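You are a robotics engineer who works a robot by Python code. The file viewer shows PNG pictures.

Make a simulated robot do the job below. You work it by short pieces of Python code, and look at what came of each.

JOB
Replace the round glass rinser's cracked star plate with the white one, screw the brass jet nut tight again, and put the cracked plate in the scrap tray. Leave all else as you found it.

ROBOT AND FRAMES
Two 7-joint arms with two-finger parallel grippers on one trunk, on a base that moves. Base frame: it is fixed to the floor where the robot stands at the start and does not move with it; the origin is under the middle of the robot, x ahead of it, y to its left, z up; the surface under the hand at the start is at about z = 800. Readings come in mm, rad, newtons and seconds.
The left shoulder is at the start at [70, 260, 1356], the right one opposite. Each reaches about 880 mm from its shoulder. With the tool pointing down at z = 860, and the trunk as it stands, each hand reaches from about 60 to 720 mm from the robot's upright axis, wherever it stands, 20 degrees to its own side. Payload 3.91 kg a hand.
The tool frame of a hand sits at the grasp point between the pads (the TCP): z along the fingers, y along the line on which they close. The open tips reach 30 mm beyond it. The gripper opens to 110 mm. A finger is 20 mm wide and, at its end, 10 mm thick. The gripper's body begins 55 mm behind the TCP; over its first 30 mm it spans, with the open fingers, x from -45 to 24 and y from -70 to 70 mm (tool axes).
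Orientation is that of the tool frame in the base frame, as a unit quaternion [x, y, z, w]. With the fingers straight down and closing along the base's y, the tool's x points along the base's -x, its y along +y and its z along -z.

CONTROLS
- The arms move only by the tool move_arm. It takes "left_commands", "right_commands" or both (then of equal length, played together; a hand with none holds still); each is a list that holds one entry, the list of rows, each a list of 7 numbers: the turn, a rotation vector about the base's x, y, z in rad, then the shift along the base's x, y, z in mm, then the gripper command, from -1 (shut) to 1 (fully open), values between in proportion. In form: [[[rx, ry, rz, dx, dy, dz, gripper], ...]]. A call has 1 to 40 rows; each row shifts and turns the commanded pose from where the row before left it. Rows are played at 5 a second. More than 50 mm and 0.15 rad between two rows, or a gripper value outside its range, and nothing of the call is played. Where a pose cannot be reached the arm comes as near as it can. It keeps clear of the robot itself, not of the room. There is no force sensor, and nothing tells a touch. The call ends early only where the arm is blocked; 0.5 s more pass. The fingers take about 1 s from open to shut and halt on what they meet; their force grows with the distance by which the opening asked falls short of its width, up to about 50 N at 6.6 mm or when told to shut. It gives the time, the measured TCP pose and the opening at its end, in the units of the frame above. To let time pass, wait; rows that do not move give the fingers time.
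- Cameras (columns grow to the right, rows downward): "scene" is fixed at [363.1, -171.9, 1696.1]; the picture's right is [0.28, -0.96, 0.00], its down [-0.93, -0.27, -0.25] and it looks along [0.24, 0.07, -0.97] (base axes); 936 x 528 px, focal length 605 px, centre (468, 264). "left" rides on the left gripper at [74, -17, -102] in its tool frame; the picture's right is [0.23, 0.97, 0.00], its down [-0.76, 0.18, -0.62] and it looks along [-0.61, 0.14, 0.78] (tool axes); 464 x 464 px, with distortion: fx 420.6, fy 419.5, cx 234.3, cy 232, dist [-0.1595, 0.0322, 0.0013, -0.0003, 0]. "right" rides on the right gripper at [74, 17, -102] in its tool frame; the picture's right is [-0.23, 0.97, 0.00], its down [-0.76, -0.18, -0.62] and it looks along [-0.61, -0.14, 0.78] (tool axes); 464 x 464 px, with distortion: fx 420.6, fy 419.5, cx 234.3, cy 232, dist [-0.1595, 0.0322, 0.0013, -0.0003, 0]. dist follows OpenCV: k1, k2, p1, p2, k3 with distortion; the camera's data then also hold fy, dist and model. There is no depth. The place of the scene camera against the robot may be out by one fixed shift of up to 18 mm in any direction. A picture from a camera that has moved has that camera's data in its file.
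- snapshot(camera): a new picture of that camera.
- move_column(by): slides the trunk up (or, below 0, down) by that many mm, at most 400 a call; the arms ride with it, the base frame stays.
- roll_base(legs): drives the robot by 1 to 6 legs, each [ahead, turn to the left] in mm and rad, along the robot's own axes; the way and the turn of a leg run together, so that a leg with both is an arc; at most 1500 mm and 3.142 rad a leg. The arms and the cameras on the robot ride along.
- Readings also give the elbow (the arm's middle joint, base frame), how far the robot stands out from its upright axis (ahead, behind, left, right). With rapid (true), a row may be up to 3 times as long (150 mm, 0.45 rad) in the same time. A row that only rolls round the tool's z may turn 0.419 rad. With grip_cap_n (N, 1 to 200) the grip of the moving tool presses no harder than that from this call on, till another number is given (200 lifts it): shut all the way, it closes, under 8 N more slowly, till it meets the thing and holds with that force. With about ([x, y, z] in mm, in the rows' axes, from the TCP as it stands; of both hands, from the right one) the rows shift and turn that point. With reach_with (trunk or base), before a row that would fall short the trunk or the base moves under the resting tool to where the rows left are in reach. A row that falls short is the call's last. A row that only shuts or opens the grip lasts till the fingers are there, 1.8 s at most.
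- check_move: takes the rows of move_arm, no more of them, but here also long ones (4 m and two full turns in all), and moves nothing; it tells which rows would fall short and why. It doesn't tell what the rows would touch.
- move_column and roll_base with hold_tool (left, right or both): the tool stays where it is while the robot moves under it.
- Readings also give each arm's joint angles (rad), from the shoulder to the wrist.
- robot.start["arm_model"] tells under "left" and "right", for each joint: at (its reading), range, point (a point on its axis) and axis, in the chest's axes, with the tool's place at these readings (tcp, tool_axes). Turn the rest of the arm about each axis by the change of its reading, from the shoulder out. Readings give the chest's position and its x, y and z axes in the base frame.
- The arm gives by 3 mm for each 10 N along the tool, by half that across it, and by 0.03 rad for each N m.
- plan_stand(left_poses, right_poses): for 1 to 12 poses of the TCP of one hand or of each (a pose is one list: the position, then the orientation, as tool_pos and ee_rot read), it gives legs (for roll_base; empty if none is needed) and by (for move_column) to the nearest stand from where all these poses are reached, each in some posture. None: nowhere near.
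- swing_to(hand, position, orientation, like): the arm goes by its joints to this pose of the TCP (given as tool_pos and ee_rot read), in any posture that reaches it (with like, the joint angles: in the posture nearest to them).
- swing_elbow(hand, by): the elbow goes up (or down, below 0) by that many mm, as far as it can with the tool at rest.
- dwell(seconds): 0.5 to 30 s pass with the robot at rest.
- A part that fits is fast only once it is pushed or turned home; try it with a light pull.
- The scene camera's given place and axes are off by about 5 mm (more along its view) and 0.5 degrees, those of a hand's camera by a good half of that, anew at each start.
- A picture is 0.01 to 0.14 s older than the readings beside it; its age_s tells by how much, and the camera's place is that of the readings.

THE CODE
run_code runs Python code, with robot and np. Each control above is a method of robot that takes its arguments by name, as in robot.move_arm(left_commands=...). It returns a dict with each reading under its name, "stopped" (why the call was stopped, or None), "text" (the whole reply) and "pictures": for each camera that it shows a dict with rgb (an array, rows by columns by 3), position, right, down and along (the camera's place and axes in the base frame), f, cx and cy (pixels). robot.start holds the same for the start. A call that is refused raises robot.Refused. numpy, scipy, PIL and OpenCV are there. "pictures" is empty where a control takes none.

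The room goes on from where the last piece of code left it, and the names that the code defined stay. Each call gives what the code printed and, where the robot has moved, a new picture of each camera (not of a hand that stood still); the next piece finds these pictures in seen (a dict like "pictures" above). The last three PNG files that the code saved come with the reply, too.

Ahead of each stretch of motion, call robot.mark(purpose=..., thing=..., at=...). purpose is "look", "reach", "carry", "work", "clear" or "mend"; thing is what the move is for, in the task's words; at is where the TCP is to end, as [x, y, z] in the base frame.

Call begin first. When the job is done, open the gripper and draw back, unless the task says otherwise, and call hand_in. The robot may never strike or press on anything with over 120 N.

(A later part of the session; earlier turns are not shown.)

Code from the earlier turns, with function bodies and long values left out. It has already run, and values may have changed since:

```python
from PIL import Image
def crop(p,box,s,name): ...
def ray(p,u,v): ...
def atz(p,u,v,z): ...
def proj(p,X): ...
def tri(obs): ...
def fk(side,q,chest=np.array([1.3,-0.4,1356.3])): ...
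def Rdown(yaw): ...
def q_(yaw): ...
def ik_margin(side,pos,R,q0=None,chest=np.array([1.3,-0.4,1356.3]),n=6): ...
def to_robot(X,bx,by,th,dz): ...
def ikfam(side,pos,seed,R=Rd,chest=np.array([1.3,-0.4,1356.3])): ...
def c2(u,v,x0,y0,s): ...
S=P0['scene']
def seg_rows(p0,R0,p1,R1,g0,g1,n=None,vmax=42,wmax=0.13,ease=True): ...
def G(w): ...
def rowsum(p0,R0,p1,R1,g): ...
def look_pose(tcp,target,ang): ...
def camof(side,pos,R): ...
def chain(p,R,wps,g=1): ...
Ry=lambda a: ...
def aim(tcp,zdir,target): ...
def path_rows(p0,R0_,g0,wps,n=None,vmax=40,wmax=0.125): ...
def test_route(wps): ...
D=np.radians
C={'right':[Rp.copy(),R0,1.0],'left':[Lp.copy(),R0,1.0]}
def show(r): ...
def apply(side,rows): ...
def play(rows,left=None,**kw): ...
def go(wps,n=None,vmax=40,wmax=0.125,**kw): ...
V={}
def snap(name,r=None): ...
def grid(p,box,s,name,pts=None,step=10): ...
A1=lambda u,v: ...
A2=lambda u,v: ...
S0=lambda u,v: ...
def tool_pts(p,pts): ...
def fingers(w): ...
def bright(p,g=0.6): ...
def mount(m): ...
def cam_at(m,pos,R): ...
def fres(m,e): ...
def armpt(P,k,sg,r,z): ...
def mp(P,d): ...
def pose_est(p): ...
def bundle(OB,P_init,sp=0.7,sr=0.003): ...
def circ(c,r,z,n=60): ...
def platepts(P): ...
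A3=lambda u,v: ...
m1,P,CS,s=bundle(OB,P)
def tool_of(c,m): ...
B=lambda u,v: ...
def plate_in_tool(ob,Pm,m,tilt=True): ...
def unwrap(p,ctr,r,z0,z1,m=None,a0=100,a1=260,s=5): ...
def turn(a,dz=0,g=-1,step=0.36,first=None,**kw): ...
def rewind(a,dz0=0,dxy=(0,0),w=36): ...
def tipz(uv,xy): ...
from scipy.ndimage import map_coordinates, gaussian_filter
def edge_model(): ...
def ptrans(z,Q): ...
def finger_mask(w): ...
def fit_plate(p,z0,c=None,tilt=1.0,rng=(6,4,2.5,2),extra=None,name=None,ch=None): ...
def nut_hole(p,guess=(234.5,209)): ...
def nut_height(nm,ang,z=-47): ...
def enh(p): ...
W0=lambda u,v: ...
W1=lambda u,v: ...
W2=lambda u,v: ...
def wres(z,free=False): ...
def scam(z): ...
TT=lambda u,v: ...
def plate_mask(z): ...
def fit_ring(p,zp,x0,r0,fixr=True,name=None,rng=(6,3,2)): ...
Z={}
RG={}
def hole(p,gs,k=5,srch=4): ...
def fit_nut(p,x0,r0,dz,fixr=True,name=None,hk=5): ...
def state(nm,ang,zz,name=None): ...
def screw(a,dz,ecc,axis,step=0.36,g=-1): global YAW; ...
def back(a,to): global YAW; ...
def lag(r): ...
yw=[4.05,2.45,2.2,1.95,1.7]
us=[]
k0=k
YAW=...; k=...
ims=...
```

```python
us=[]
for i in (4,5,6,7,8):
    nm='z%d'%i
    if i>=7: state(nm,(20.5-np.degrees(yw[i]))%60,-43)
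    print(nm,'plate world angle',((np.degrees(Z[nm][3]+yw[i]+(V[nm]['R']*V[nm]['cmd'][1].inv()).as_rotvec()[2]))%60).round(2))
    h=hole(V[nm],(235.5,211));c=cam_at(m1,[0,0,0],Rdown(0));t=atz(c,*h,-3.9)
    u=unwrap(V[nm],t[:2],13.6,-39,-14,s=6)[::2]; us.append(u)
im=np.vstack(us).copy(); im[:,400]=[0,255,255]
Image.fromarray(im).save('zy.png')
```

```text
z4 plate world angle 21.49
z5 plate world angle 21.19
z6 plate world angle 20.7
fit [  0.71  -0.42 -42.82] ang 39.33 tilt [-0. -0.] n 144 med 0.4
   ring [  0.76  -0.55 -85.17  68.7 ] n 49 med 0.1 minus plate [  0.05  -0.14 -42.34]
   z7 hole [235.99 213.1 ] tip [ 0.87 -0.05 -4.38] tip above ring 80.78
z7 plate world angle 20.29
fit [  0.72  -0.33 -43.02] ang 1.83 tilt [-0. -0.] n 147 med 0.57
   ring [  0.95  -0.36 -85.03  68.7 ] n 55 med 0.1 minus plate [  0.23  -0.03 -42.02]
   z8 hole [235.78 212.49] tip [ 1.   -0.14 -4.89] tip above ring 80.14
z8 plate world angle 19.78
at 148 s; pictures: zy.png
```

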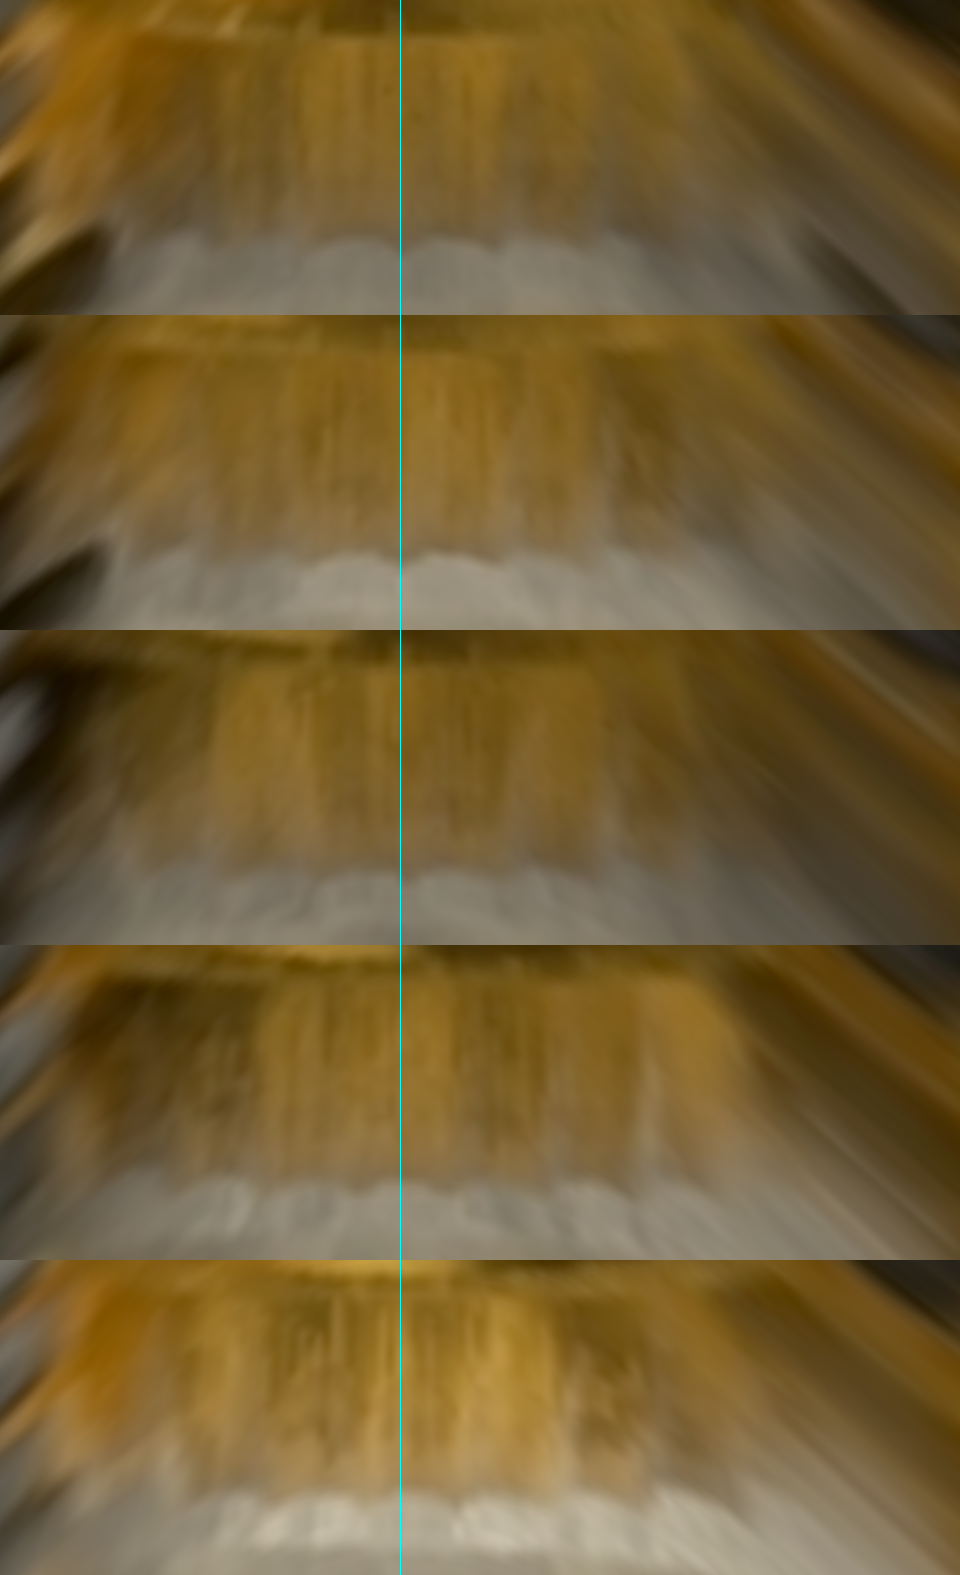

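```python
def strip(nms,name):
    us=[]
    for nm in nms:
        h=hole(V[nm],(235.5,211));c=cam_at(m1,[0,0,0],Rdown(0));t=atz(c,*h,-4.3)
        us.append(unwrap(V[nm],t[:2],13.6,-39,-14,s=6)[::2]);print(nm,np.round(h,2))
    im=np.vstack(us).copy(); im[:,400]=[0,255,255]
    Image.fromarray(im).save(name)
r=play([[0,0,-0.145,0,0,-0.02,-1]]);YAW-=0.145;k+=1;p=snap('z%d'%k);yw.append(YAW)
state('z9',(19.8-np.degrees(YAW))%60,-43)
strip(['z7','z8','z9'],'zy.png')
ims=[np.array(Image.fromarray(bright(V['z%d'%i],0.7)['rgb']).crop((182,110,288,228)).resize((848,944),Image.BICUBIC)) for i in (8,9)]
Image.fromarray(np.hstack(ims)).save('zz.png')
```

```text
t 148.4 stopped None pos [530.9, -158.6, 892.1] w 26.4
  cmd [ 529.8 -157.3  890.5] err [ 1.1 -1.3  1.6] roterr [0.001 0.008 0.021] q [1.611, 0.335, -1.939, 1.618, -1.215, 0.03, 2.676] chest [0.3, -0.0, 1235.8]
fit [  0.4   -0.49 -42.99] ang 9.0 tilt [-0. -0.] n 134 med 0.46
   ring [  0.79  -0.41 -85.07  68.7 ] n 55 med 0.1 minus plate [  0.39   0.08 -42.08]
   z9 hole [235.52 211.5 ] tip [ 0.84 -0.19 -5.21] tip above ring 79.86
z7 [235.99 213.1 ]
z8 [235.78 212.49]
z9 [235.52 211.5 ]
at 148 s; pictures: scene, right, zy.png, zz.png
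```

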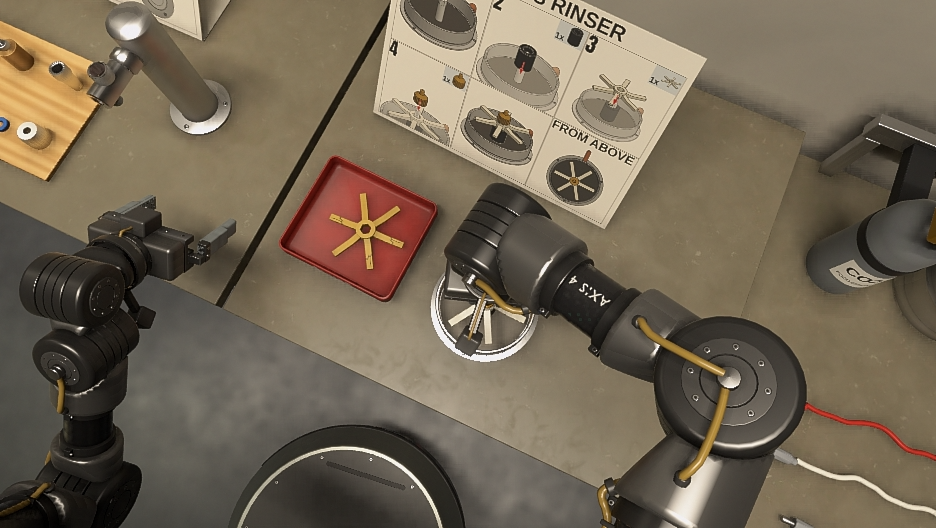

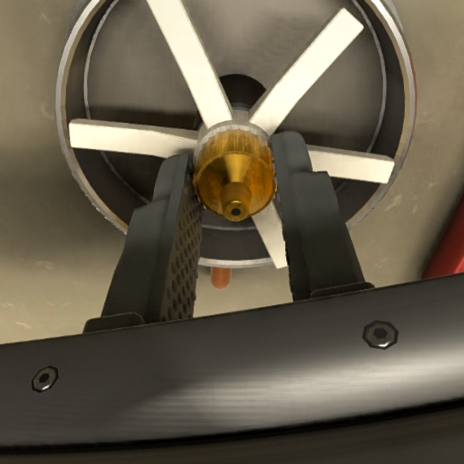

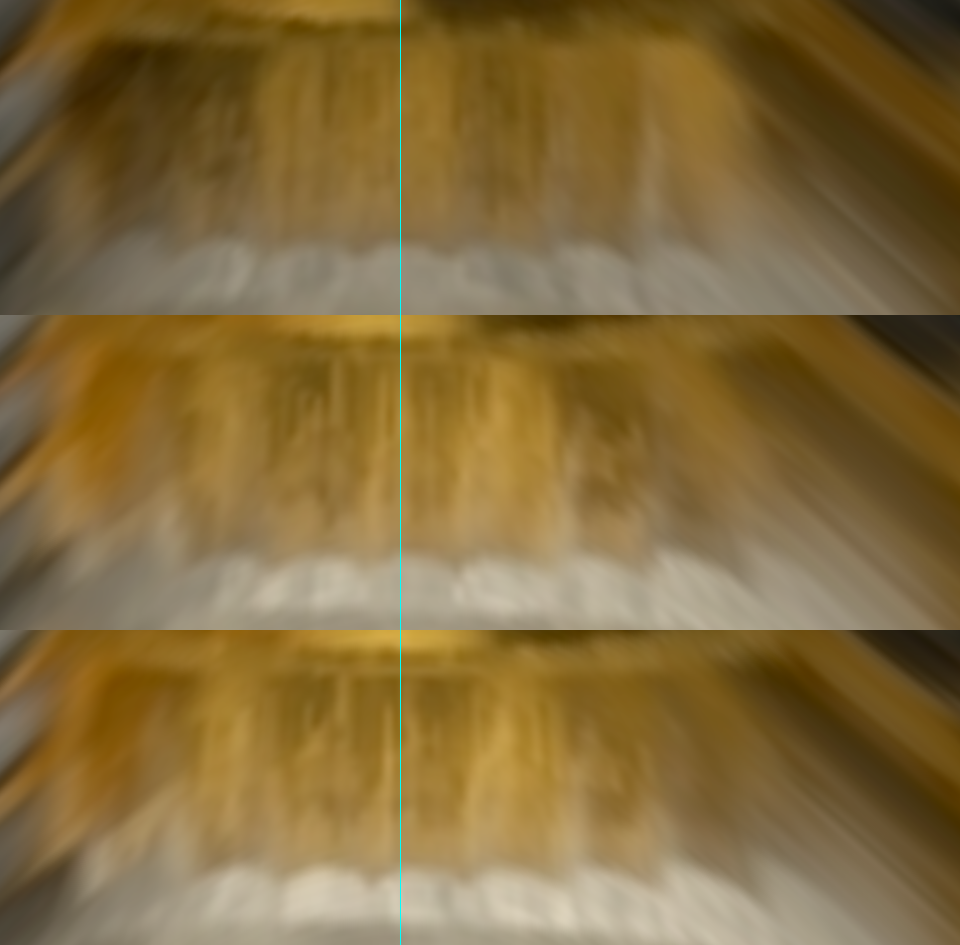

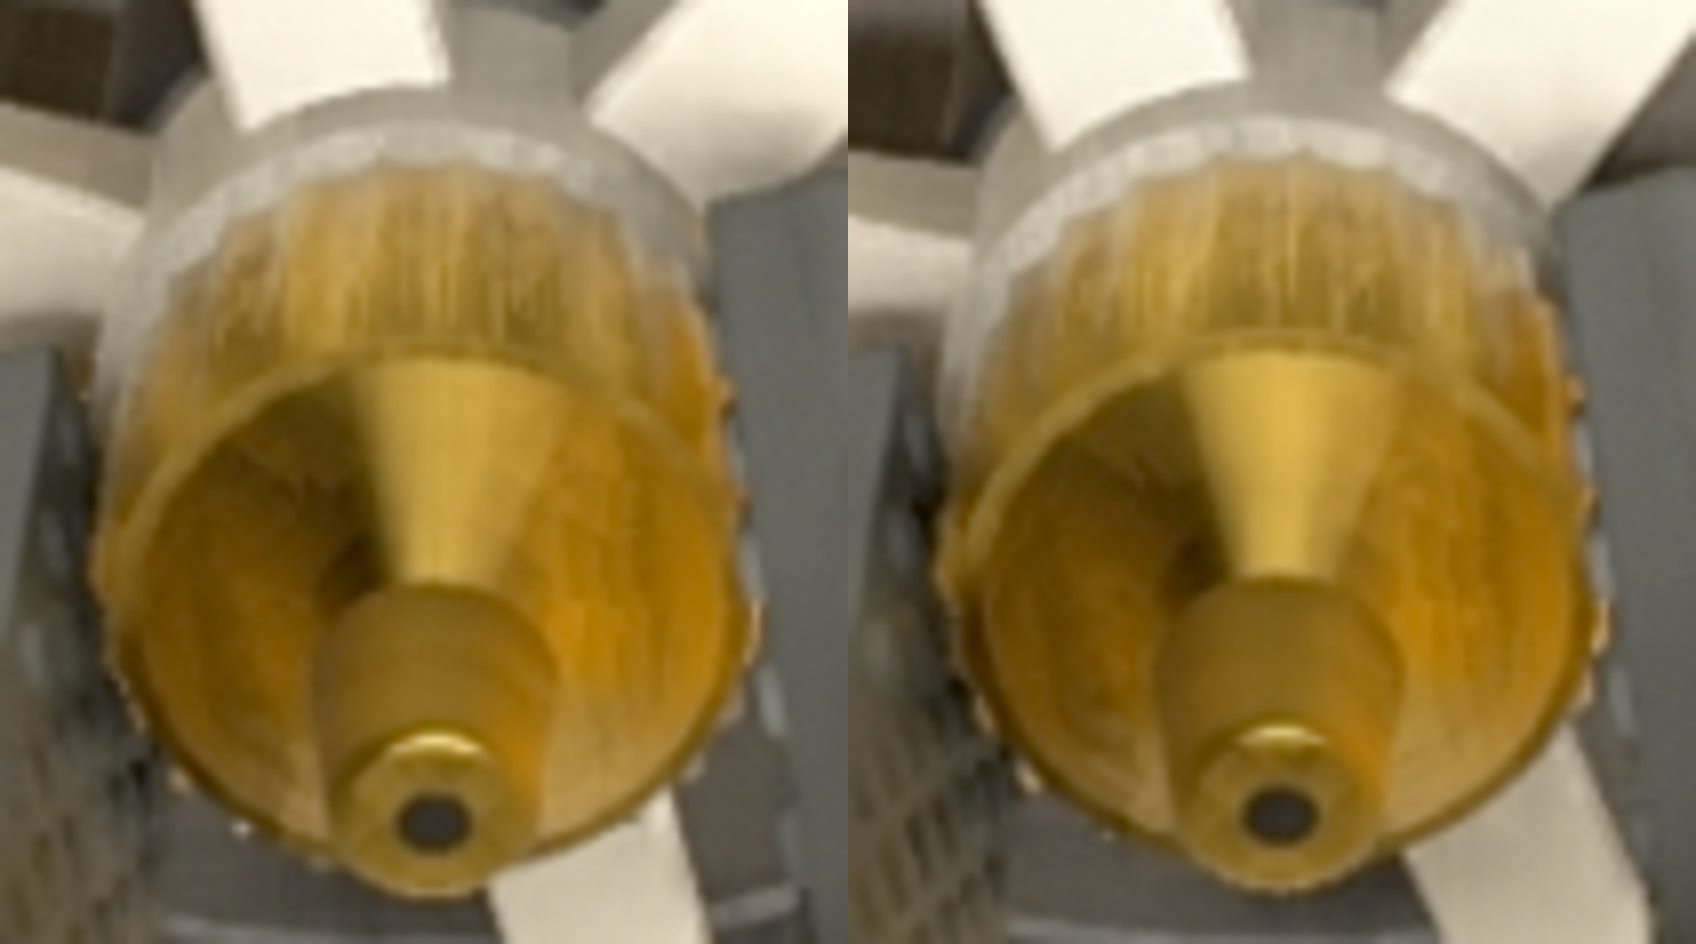

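```python
r=play([[0,0,-0.145,0,0,-0.02,-1]]);YAW-=0.145;k+=1;p=snap('z%d'%k);yw.append(YAW)
state('z10',(18.5-np.degrees(YAW))%60,-43)
strip(['z8','z9','z10'],'zy.png')
ims=[np.array(Image.fromarray(bright(V[n],0.7)['rgb']).crop((182,110,288,228)).resize((636,708),Image.BICUBIC)) for n in ('z9','z10','b3')]
Image.fromarray(np.hstack(ims)).save('zz.png')
```

```text
t 149.0 stopped None pos [532.8, -158.6, 892.2] w 26.7
  cmd [ 529.8 -157.3  890.5] err [ 3.  -1.3  1.7] roterr [ 0.002 -0.002  0.01 ] q [1.597, 0.34, -1.913, 1.618, -1.236, 0.01, 2.826] chest [0.3, 0.3, 1235.9]
fit [ -0.51  -0.37 -43.1 ] ang 17.72 tilt [-0. -0.] n 124 med 0.5
   ring [ -0.46  -0.31 -85.1   68.7 ] n 57 med 0.1 minus plate [  0.04   0.06 -42.  ]
   z10 hole [234.8  209.18] tip [-0.42 -0.12 -4.68] tip above ring 80.41
z8 [235.78 212.49]
z9 [235.52 211.5 ]
z10 [234.8  209.18]
at 149 s; pictures: scene, right, zy.png, zz.png
```

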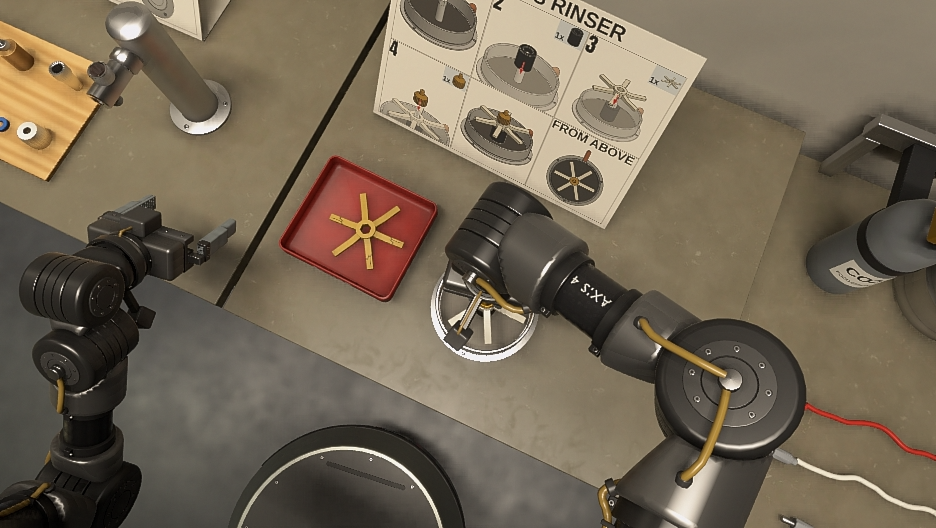

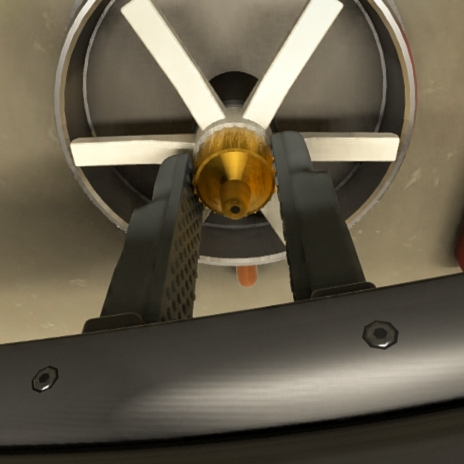

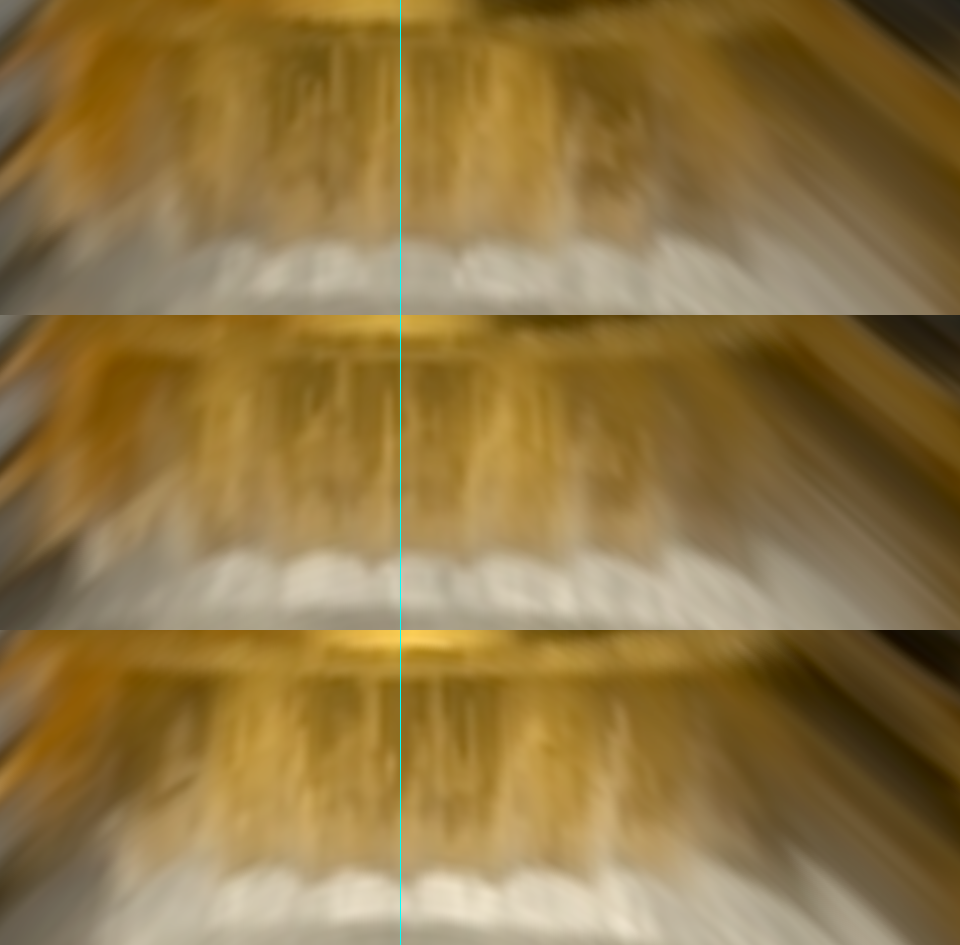

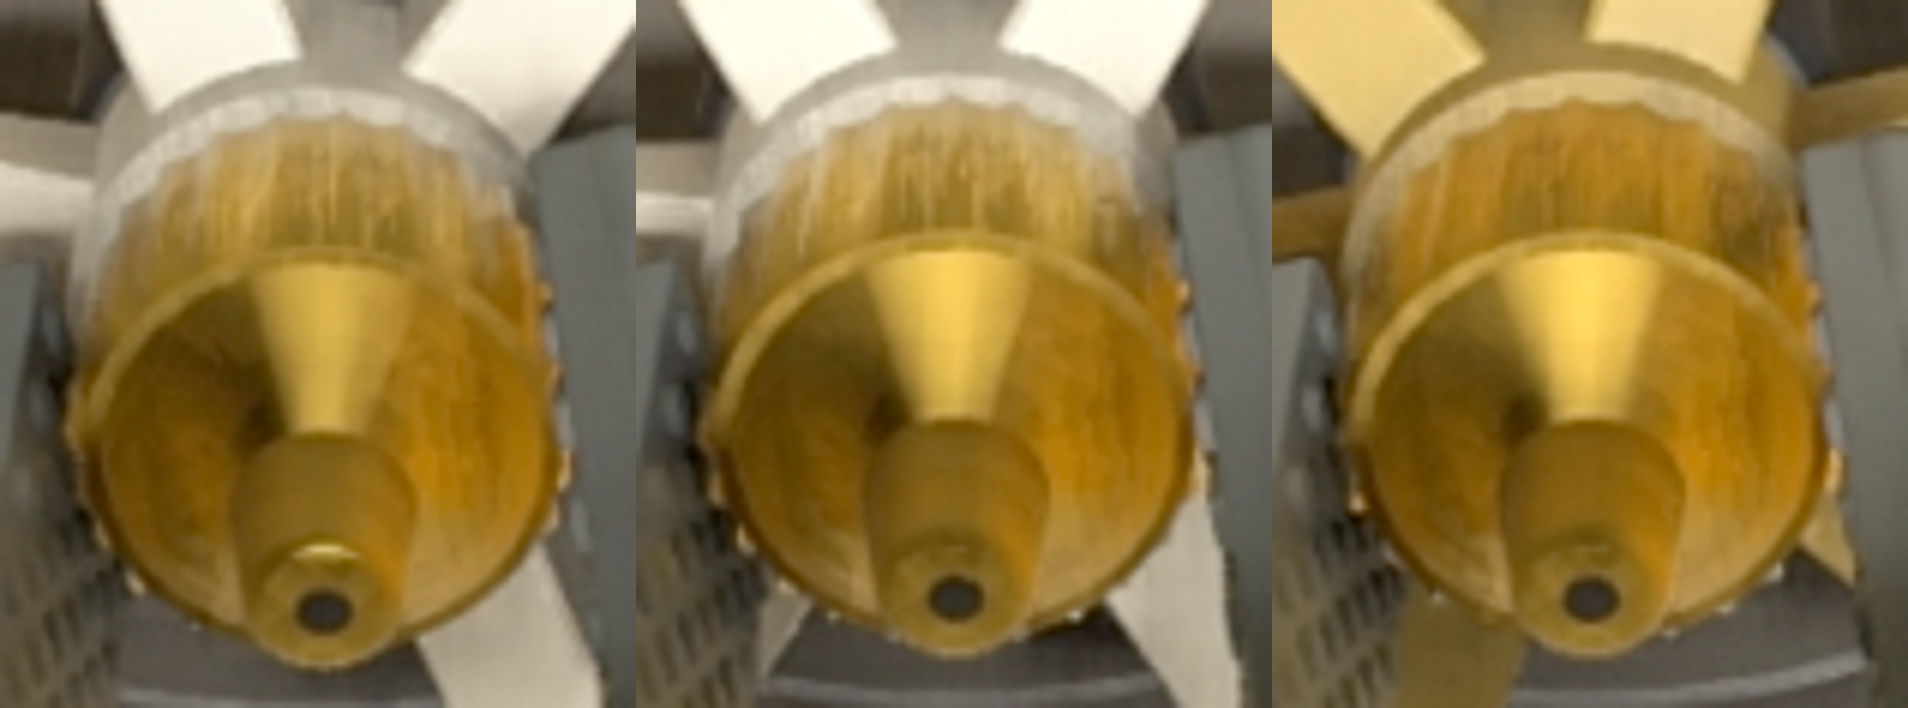

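```python
END=[470,-270,1000]
robot.mark(purpose='clear',thing='brass jet nut',at=END)
p0,Rc,g=C['right']
rows=path_rows(p0,Rc,G(44),[(p0+[0,0,45],Rdown(0.08),G(62)),([515,-190,975],Rdown(0.2),G(95)),(END,Rdown(0.3),1)],vmax=32)
ck=robot.check_move(right_commands=[rows])['text'];print(len(rows),ck)
r=play([[0,0,0,0,0,0,G(44)]]);p=snap('fin0')
if 'every row' in ck:
    r=play(rows);p=snap('fin1')
state('fin0',18.3,-43);
Z['b0']=fit_plate(V['b0'],[0.5,-0.5,-39.3,D(22.2),0,0],tilt=1e4);RG['b0']=fit_ring(V['b0'],Z['b0'],Z['b0'][:3]+[0,0,-42],68.7)
h=hole(V['b0'],B(696,885));t=tipz(h,RG['b0'][:2]);print('original: tip above ring',t[2]-RG['b0'][2])
sp=robot.snapshot(camera='scene')['pictures']['scene']
Image.fromarray(np.hstack([np.array(Image.fromarray(q).crop((265,145,565,375)).resize((900,690),Image.BICUBIC)) for q in (S['rgb'],sp['rgb'])])).save('fin.png')
ims=[np.array(Image.fromarray(bright(V[n],0.8)['rgb']).crop((150,70,320,240)).resize((850,850),Image.BICUBIC)) for n in ('b0','fin0')]
Image.fromarray(np.hstack(ims)).save('zz.png')
```

```text
8 every row is in reach
t 149.8 stopped None pos [532.7, -158.6, 893.6] w 43.9
  cmd [ 529.8 -157.3  890.5] err [ 2.9 -1.3  3.1] roterr [ 0.002  0.    -0.   ] q [1.597, 0.342, -1.911, 1.616, -1.237, 0.012, 2.833] chest [0.2, -0.0, 1235.8]
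t 151.9 stopped None pos [473.1, -270.7, 1001.4] w 107.6
  cmd [ 470. -270. 1000.] err [ 3.1 -0.7  1.4] roterr [ 0.002  0.002 -0.001] q [1.958, 0.658, -2.059, 2.039, -1.216, 0.164, 2.604] chest [0.2, 0.2, 1235.7]
fit [ -1.2    0.8  -43.41] ang 18.4 tilt [-0. -0.] n 138 med 0.51
   ring [ -1.17   0.77 -85.71  68.7 ] n 50 med 0.1 minus plate [  0.03  -0.03 -42.29]
   fin0 hole [237.75 206.  ] tip [-1.12  0.96 -5.02] tip above ring 80.69
fit [  0.21  -0.6  -38.78] ang 22.12 tilt [-0. -0.] n 140 med 0.4
   ring [  0.35  -0.65 -80.71  68.7 ] n 50 med 0.1 minus plate [  0.14  -0.05 -41.93]
original: tip above ring 80.83135409703856
at 152 s; pictures: scene, right, fin.png, zz.png
```

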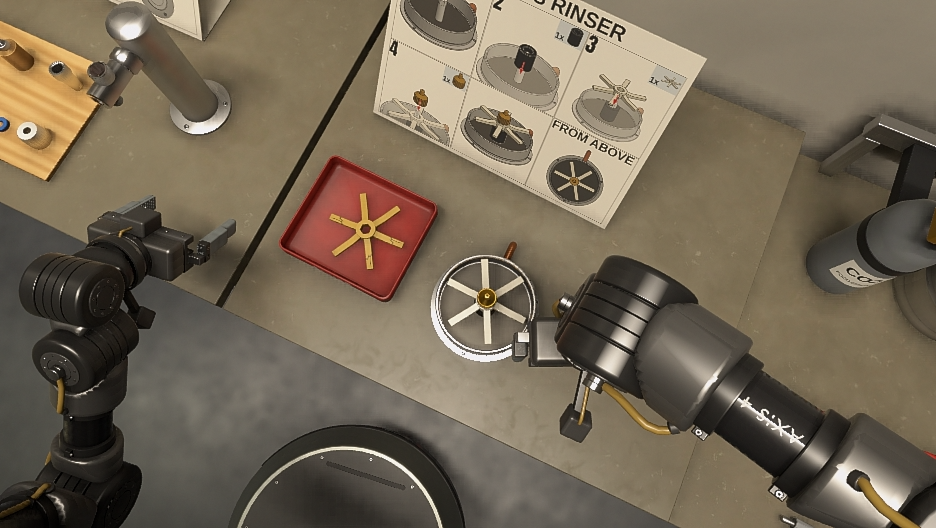

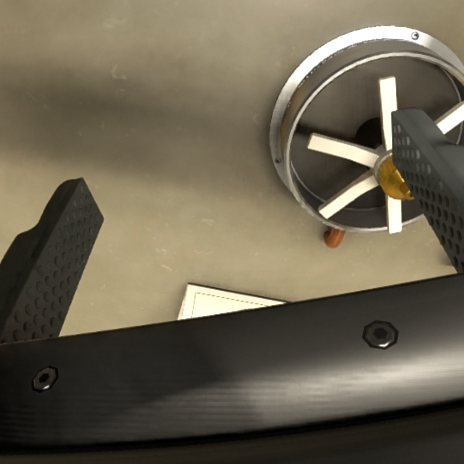

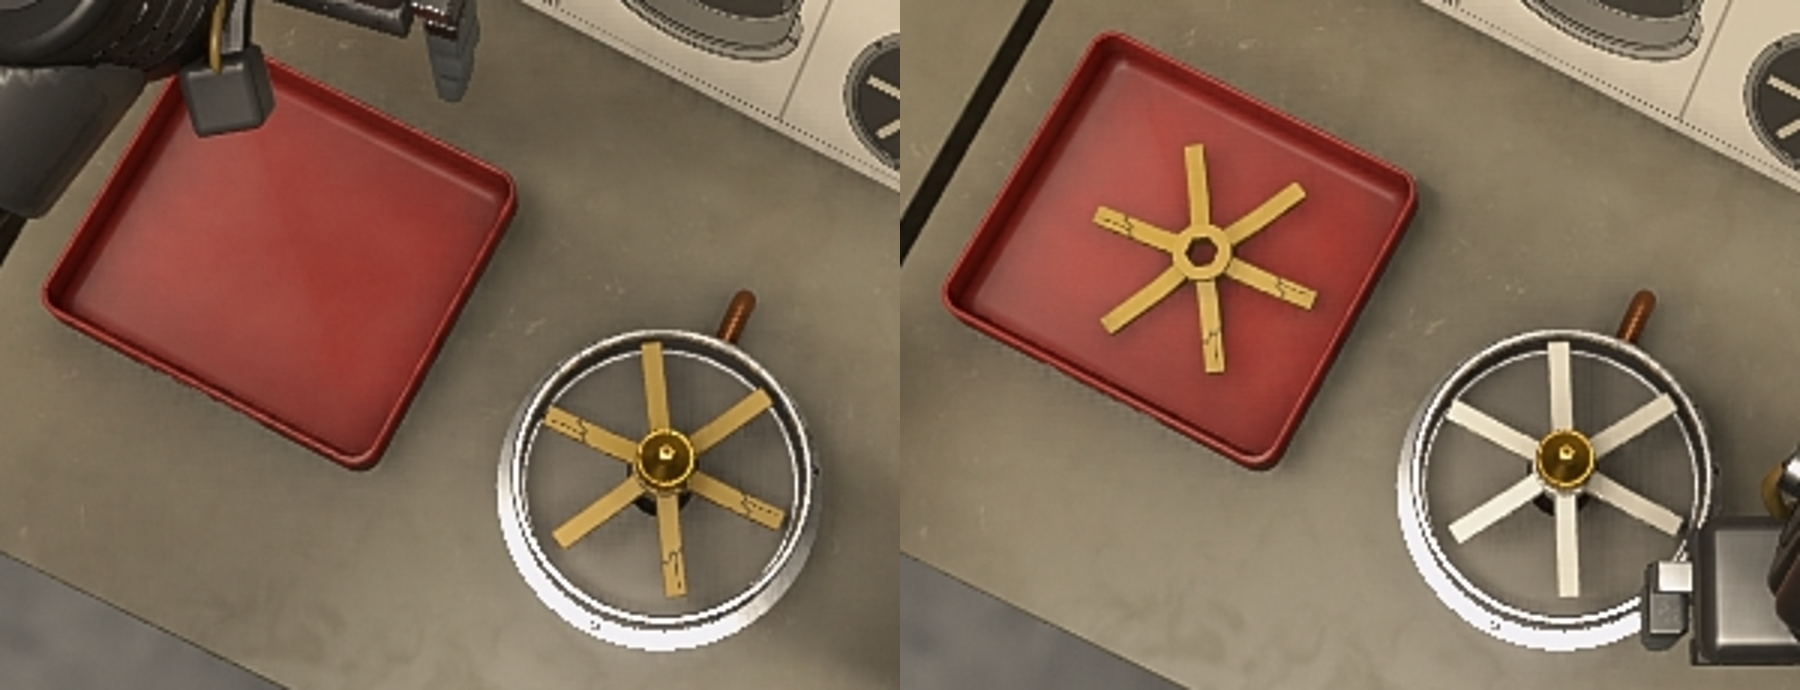

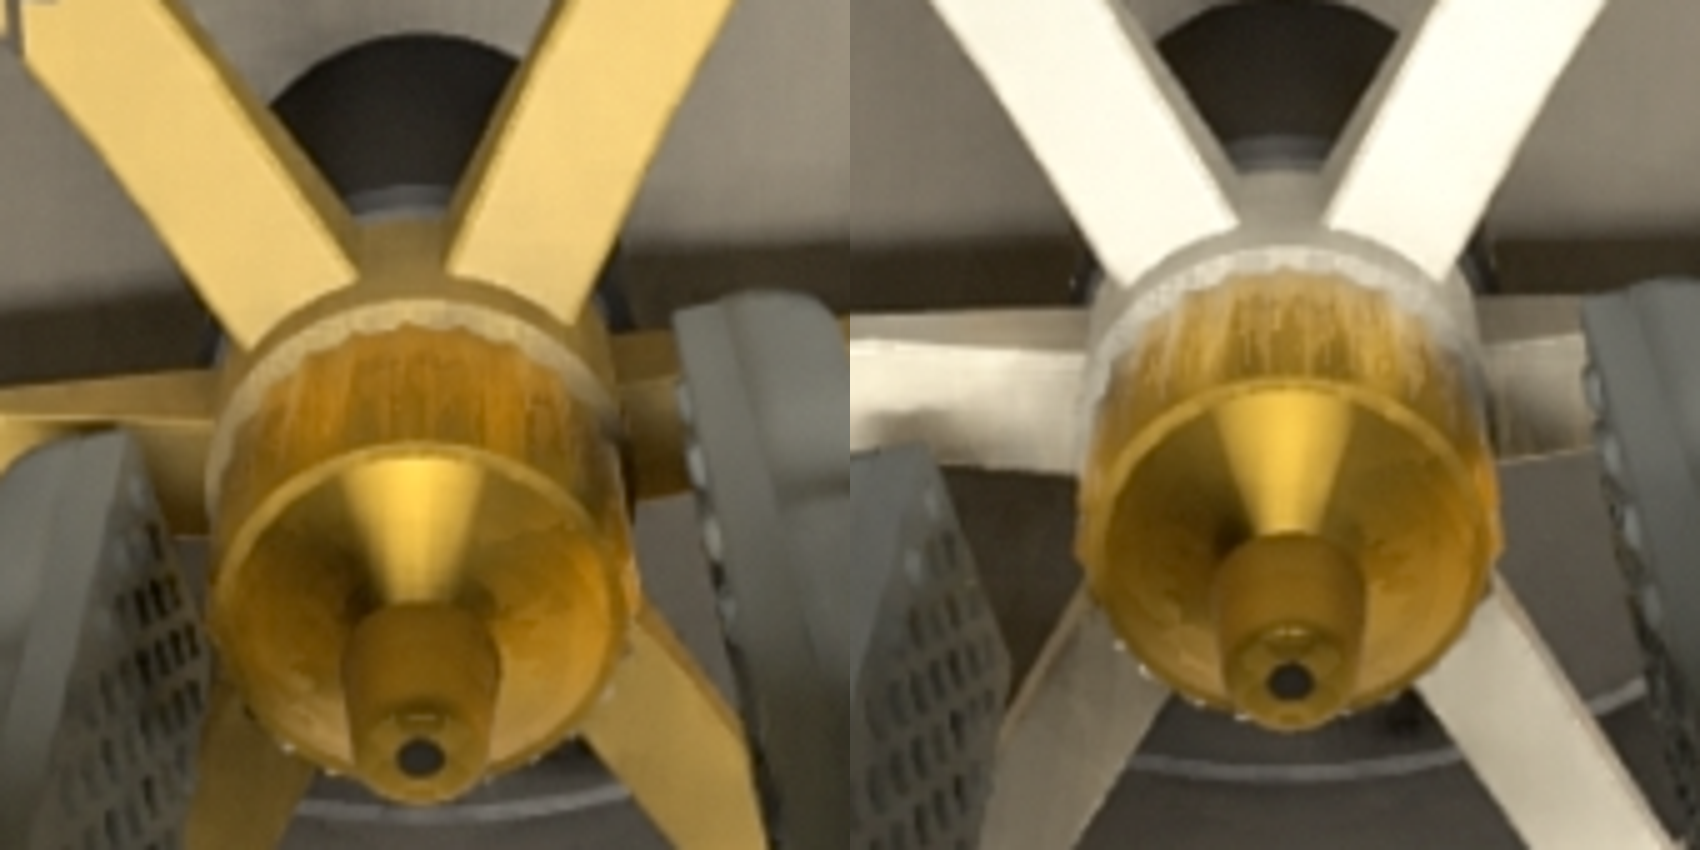

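Request:
hand_in()

```text
Handed in.
```

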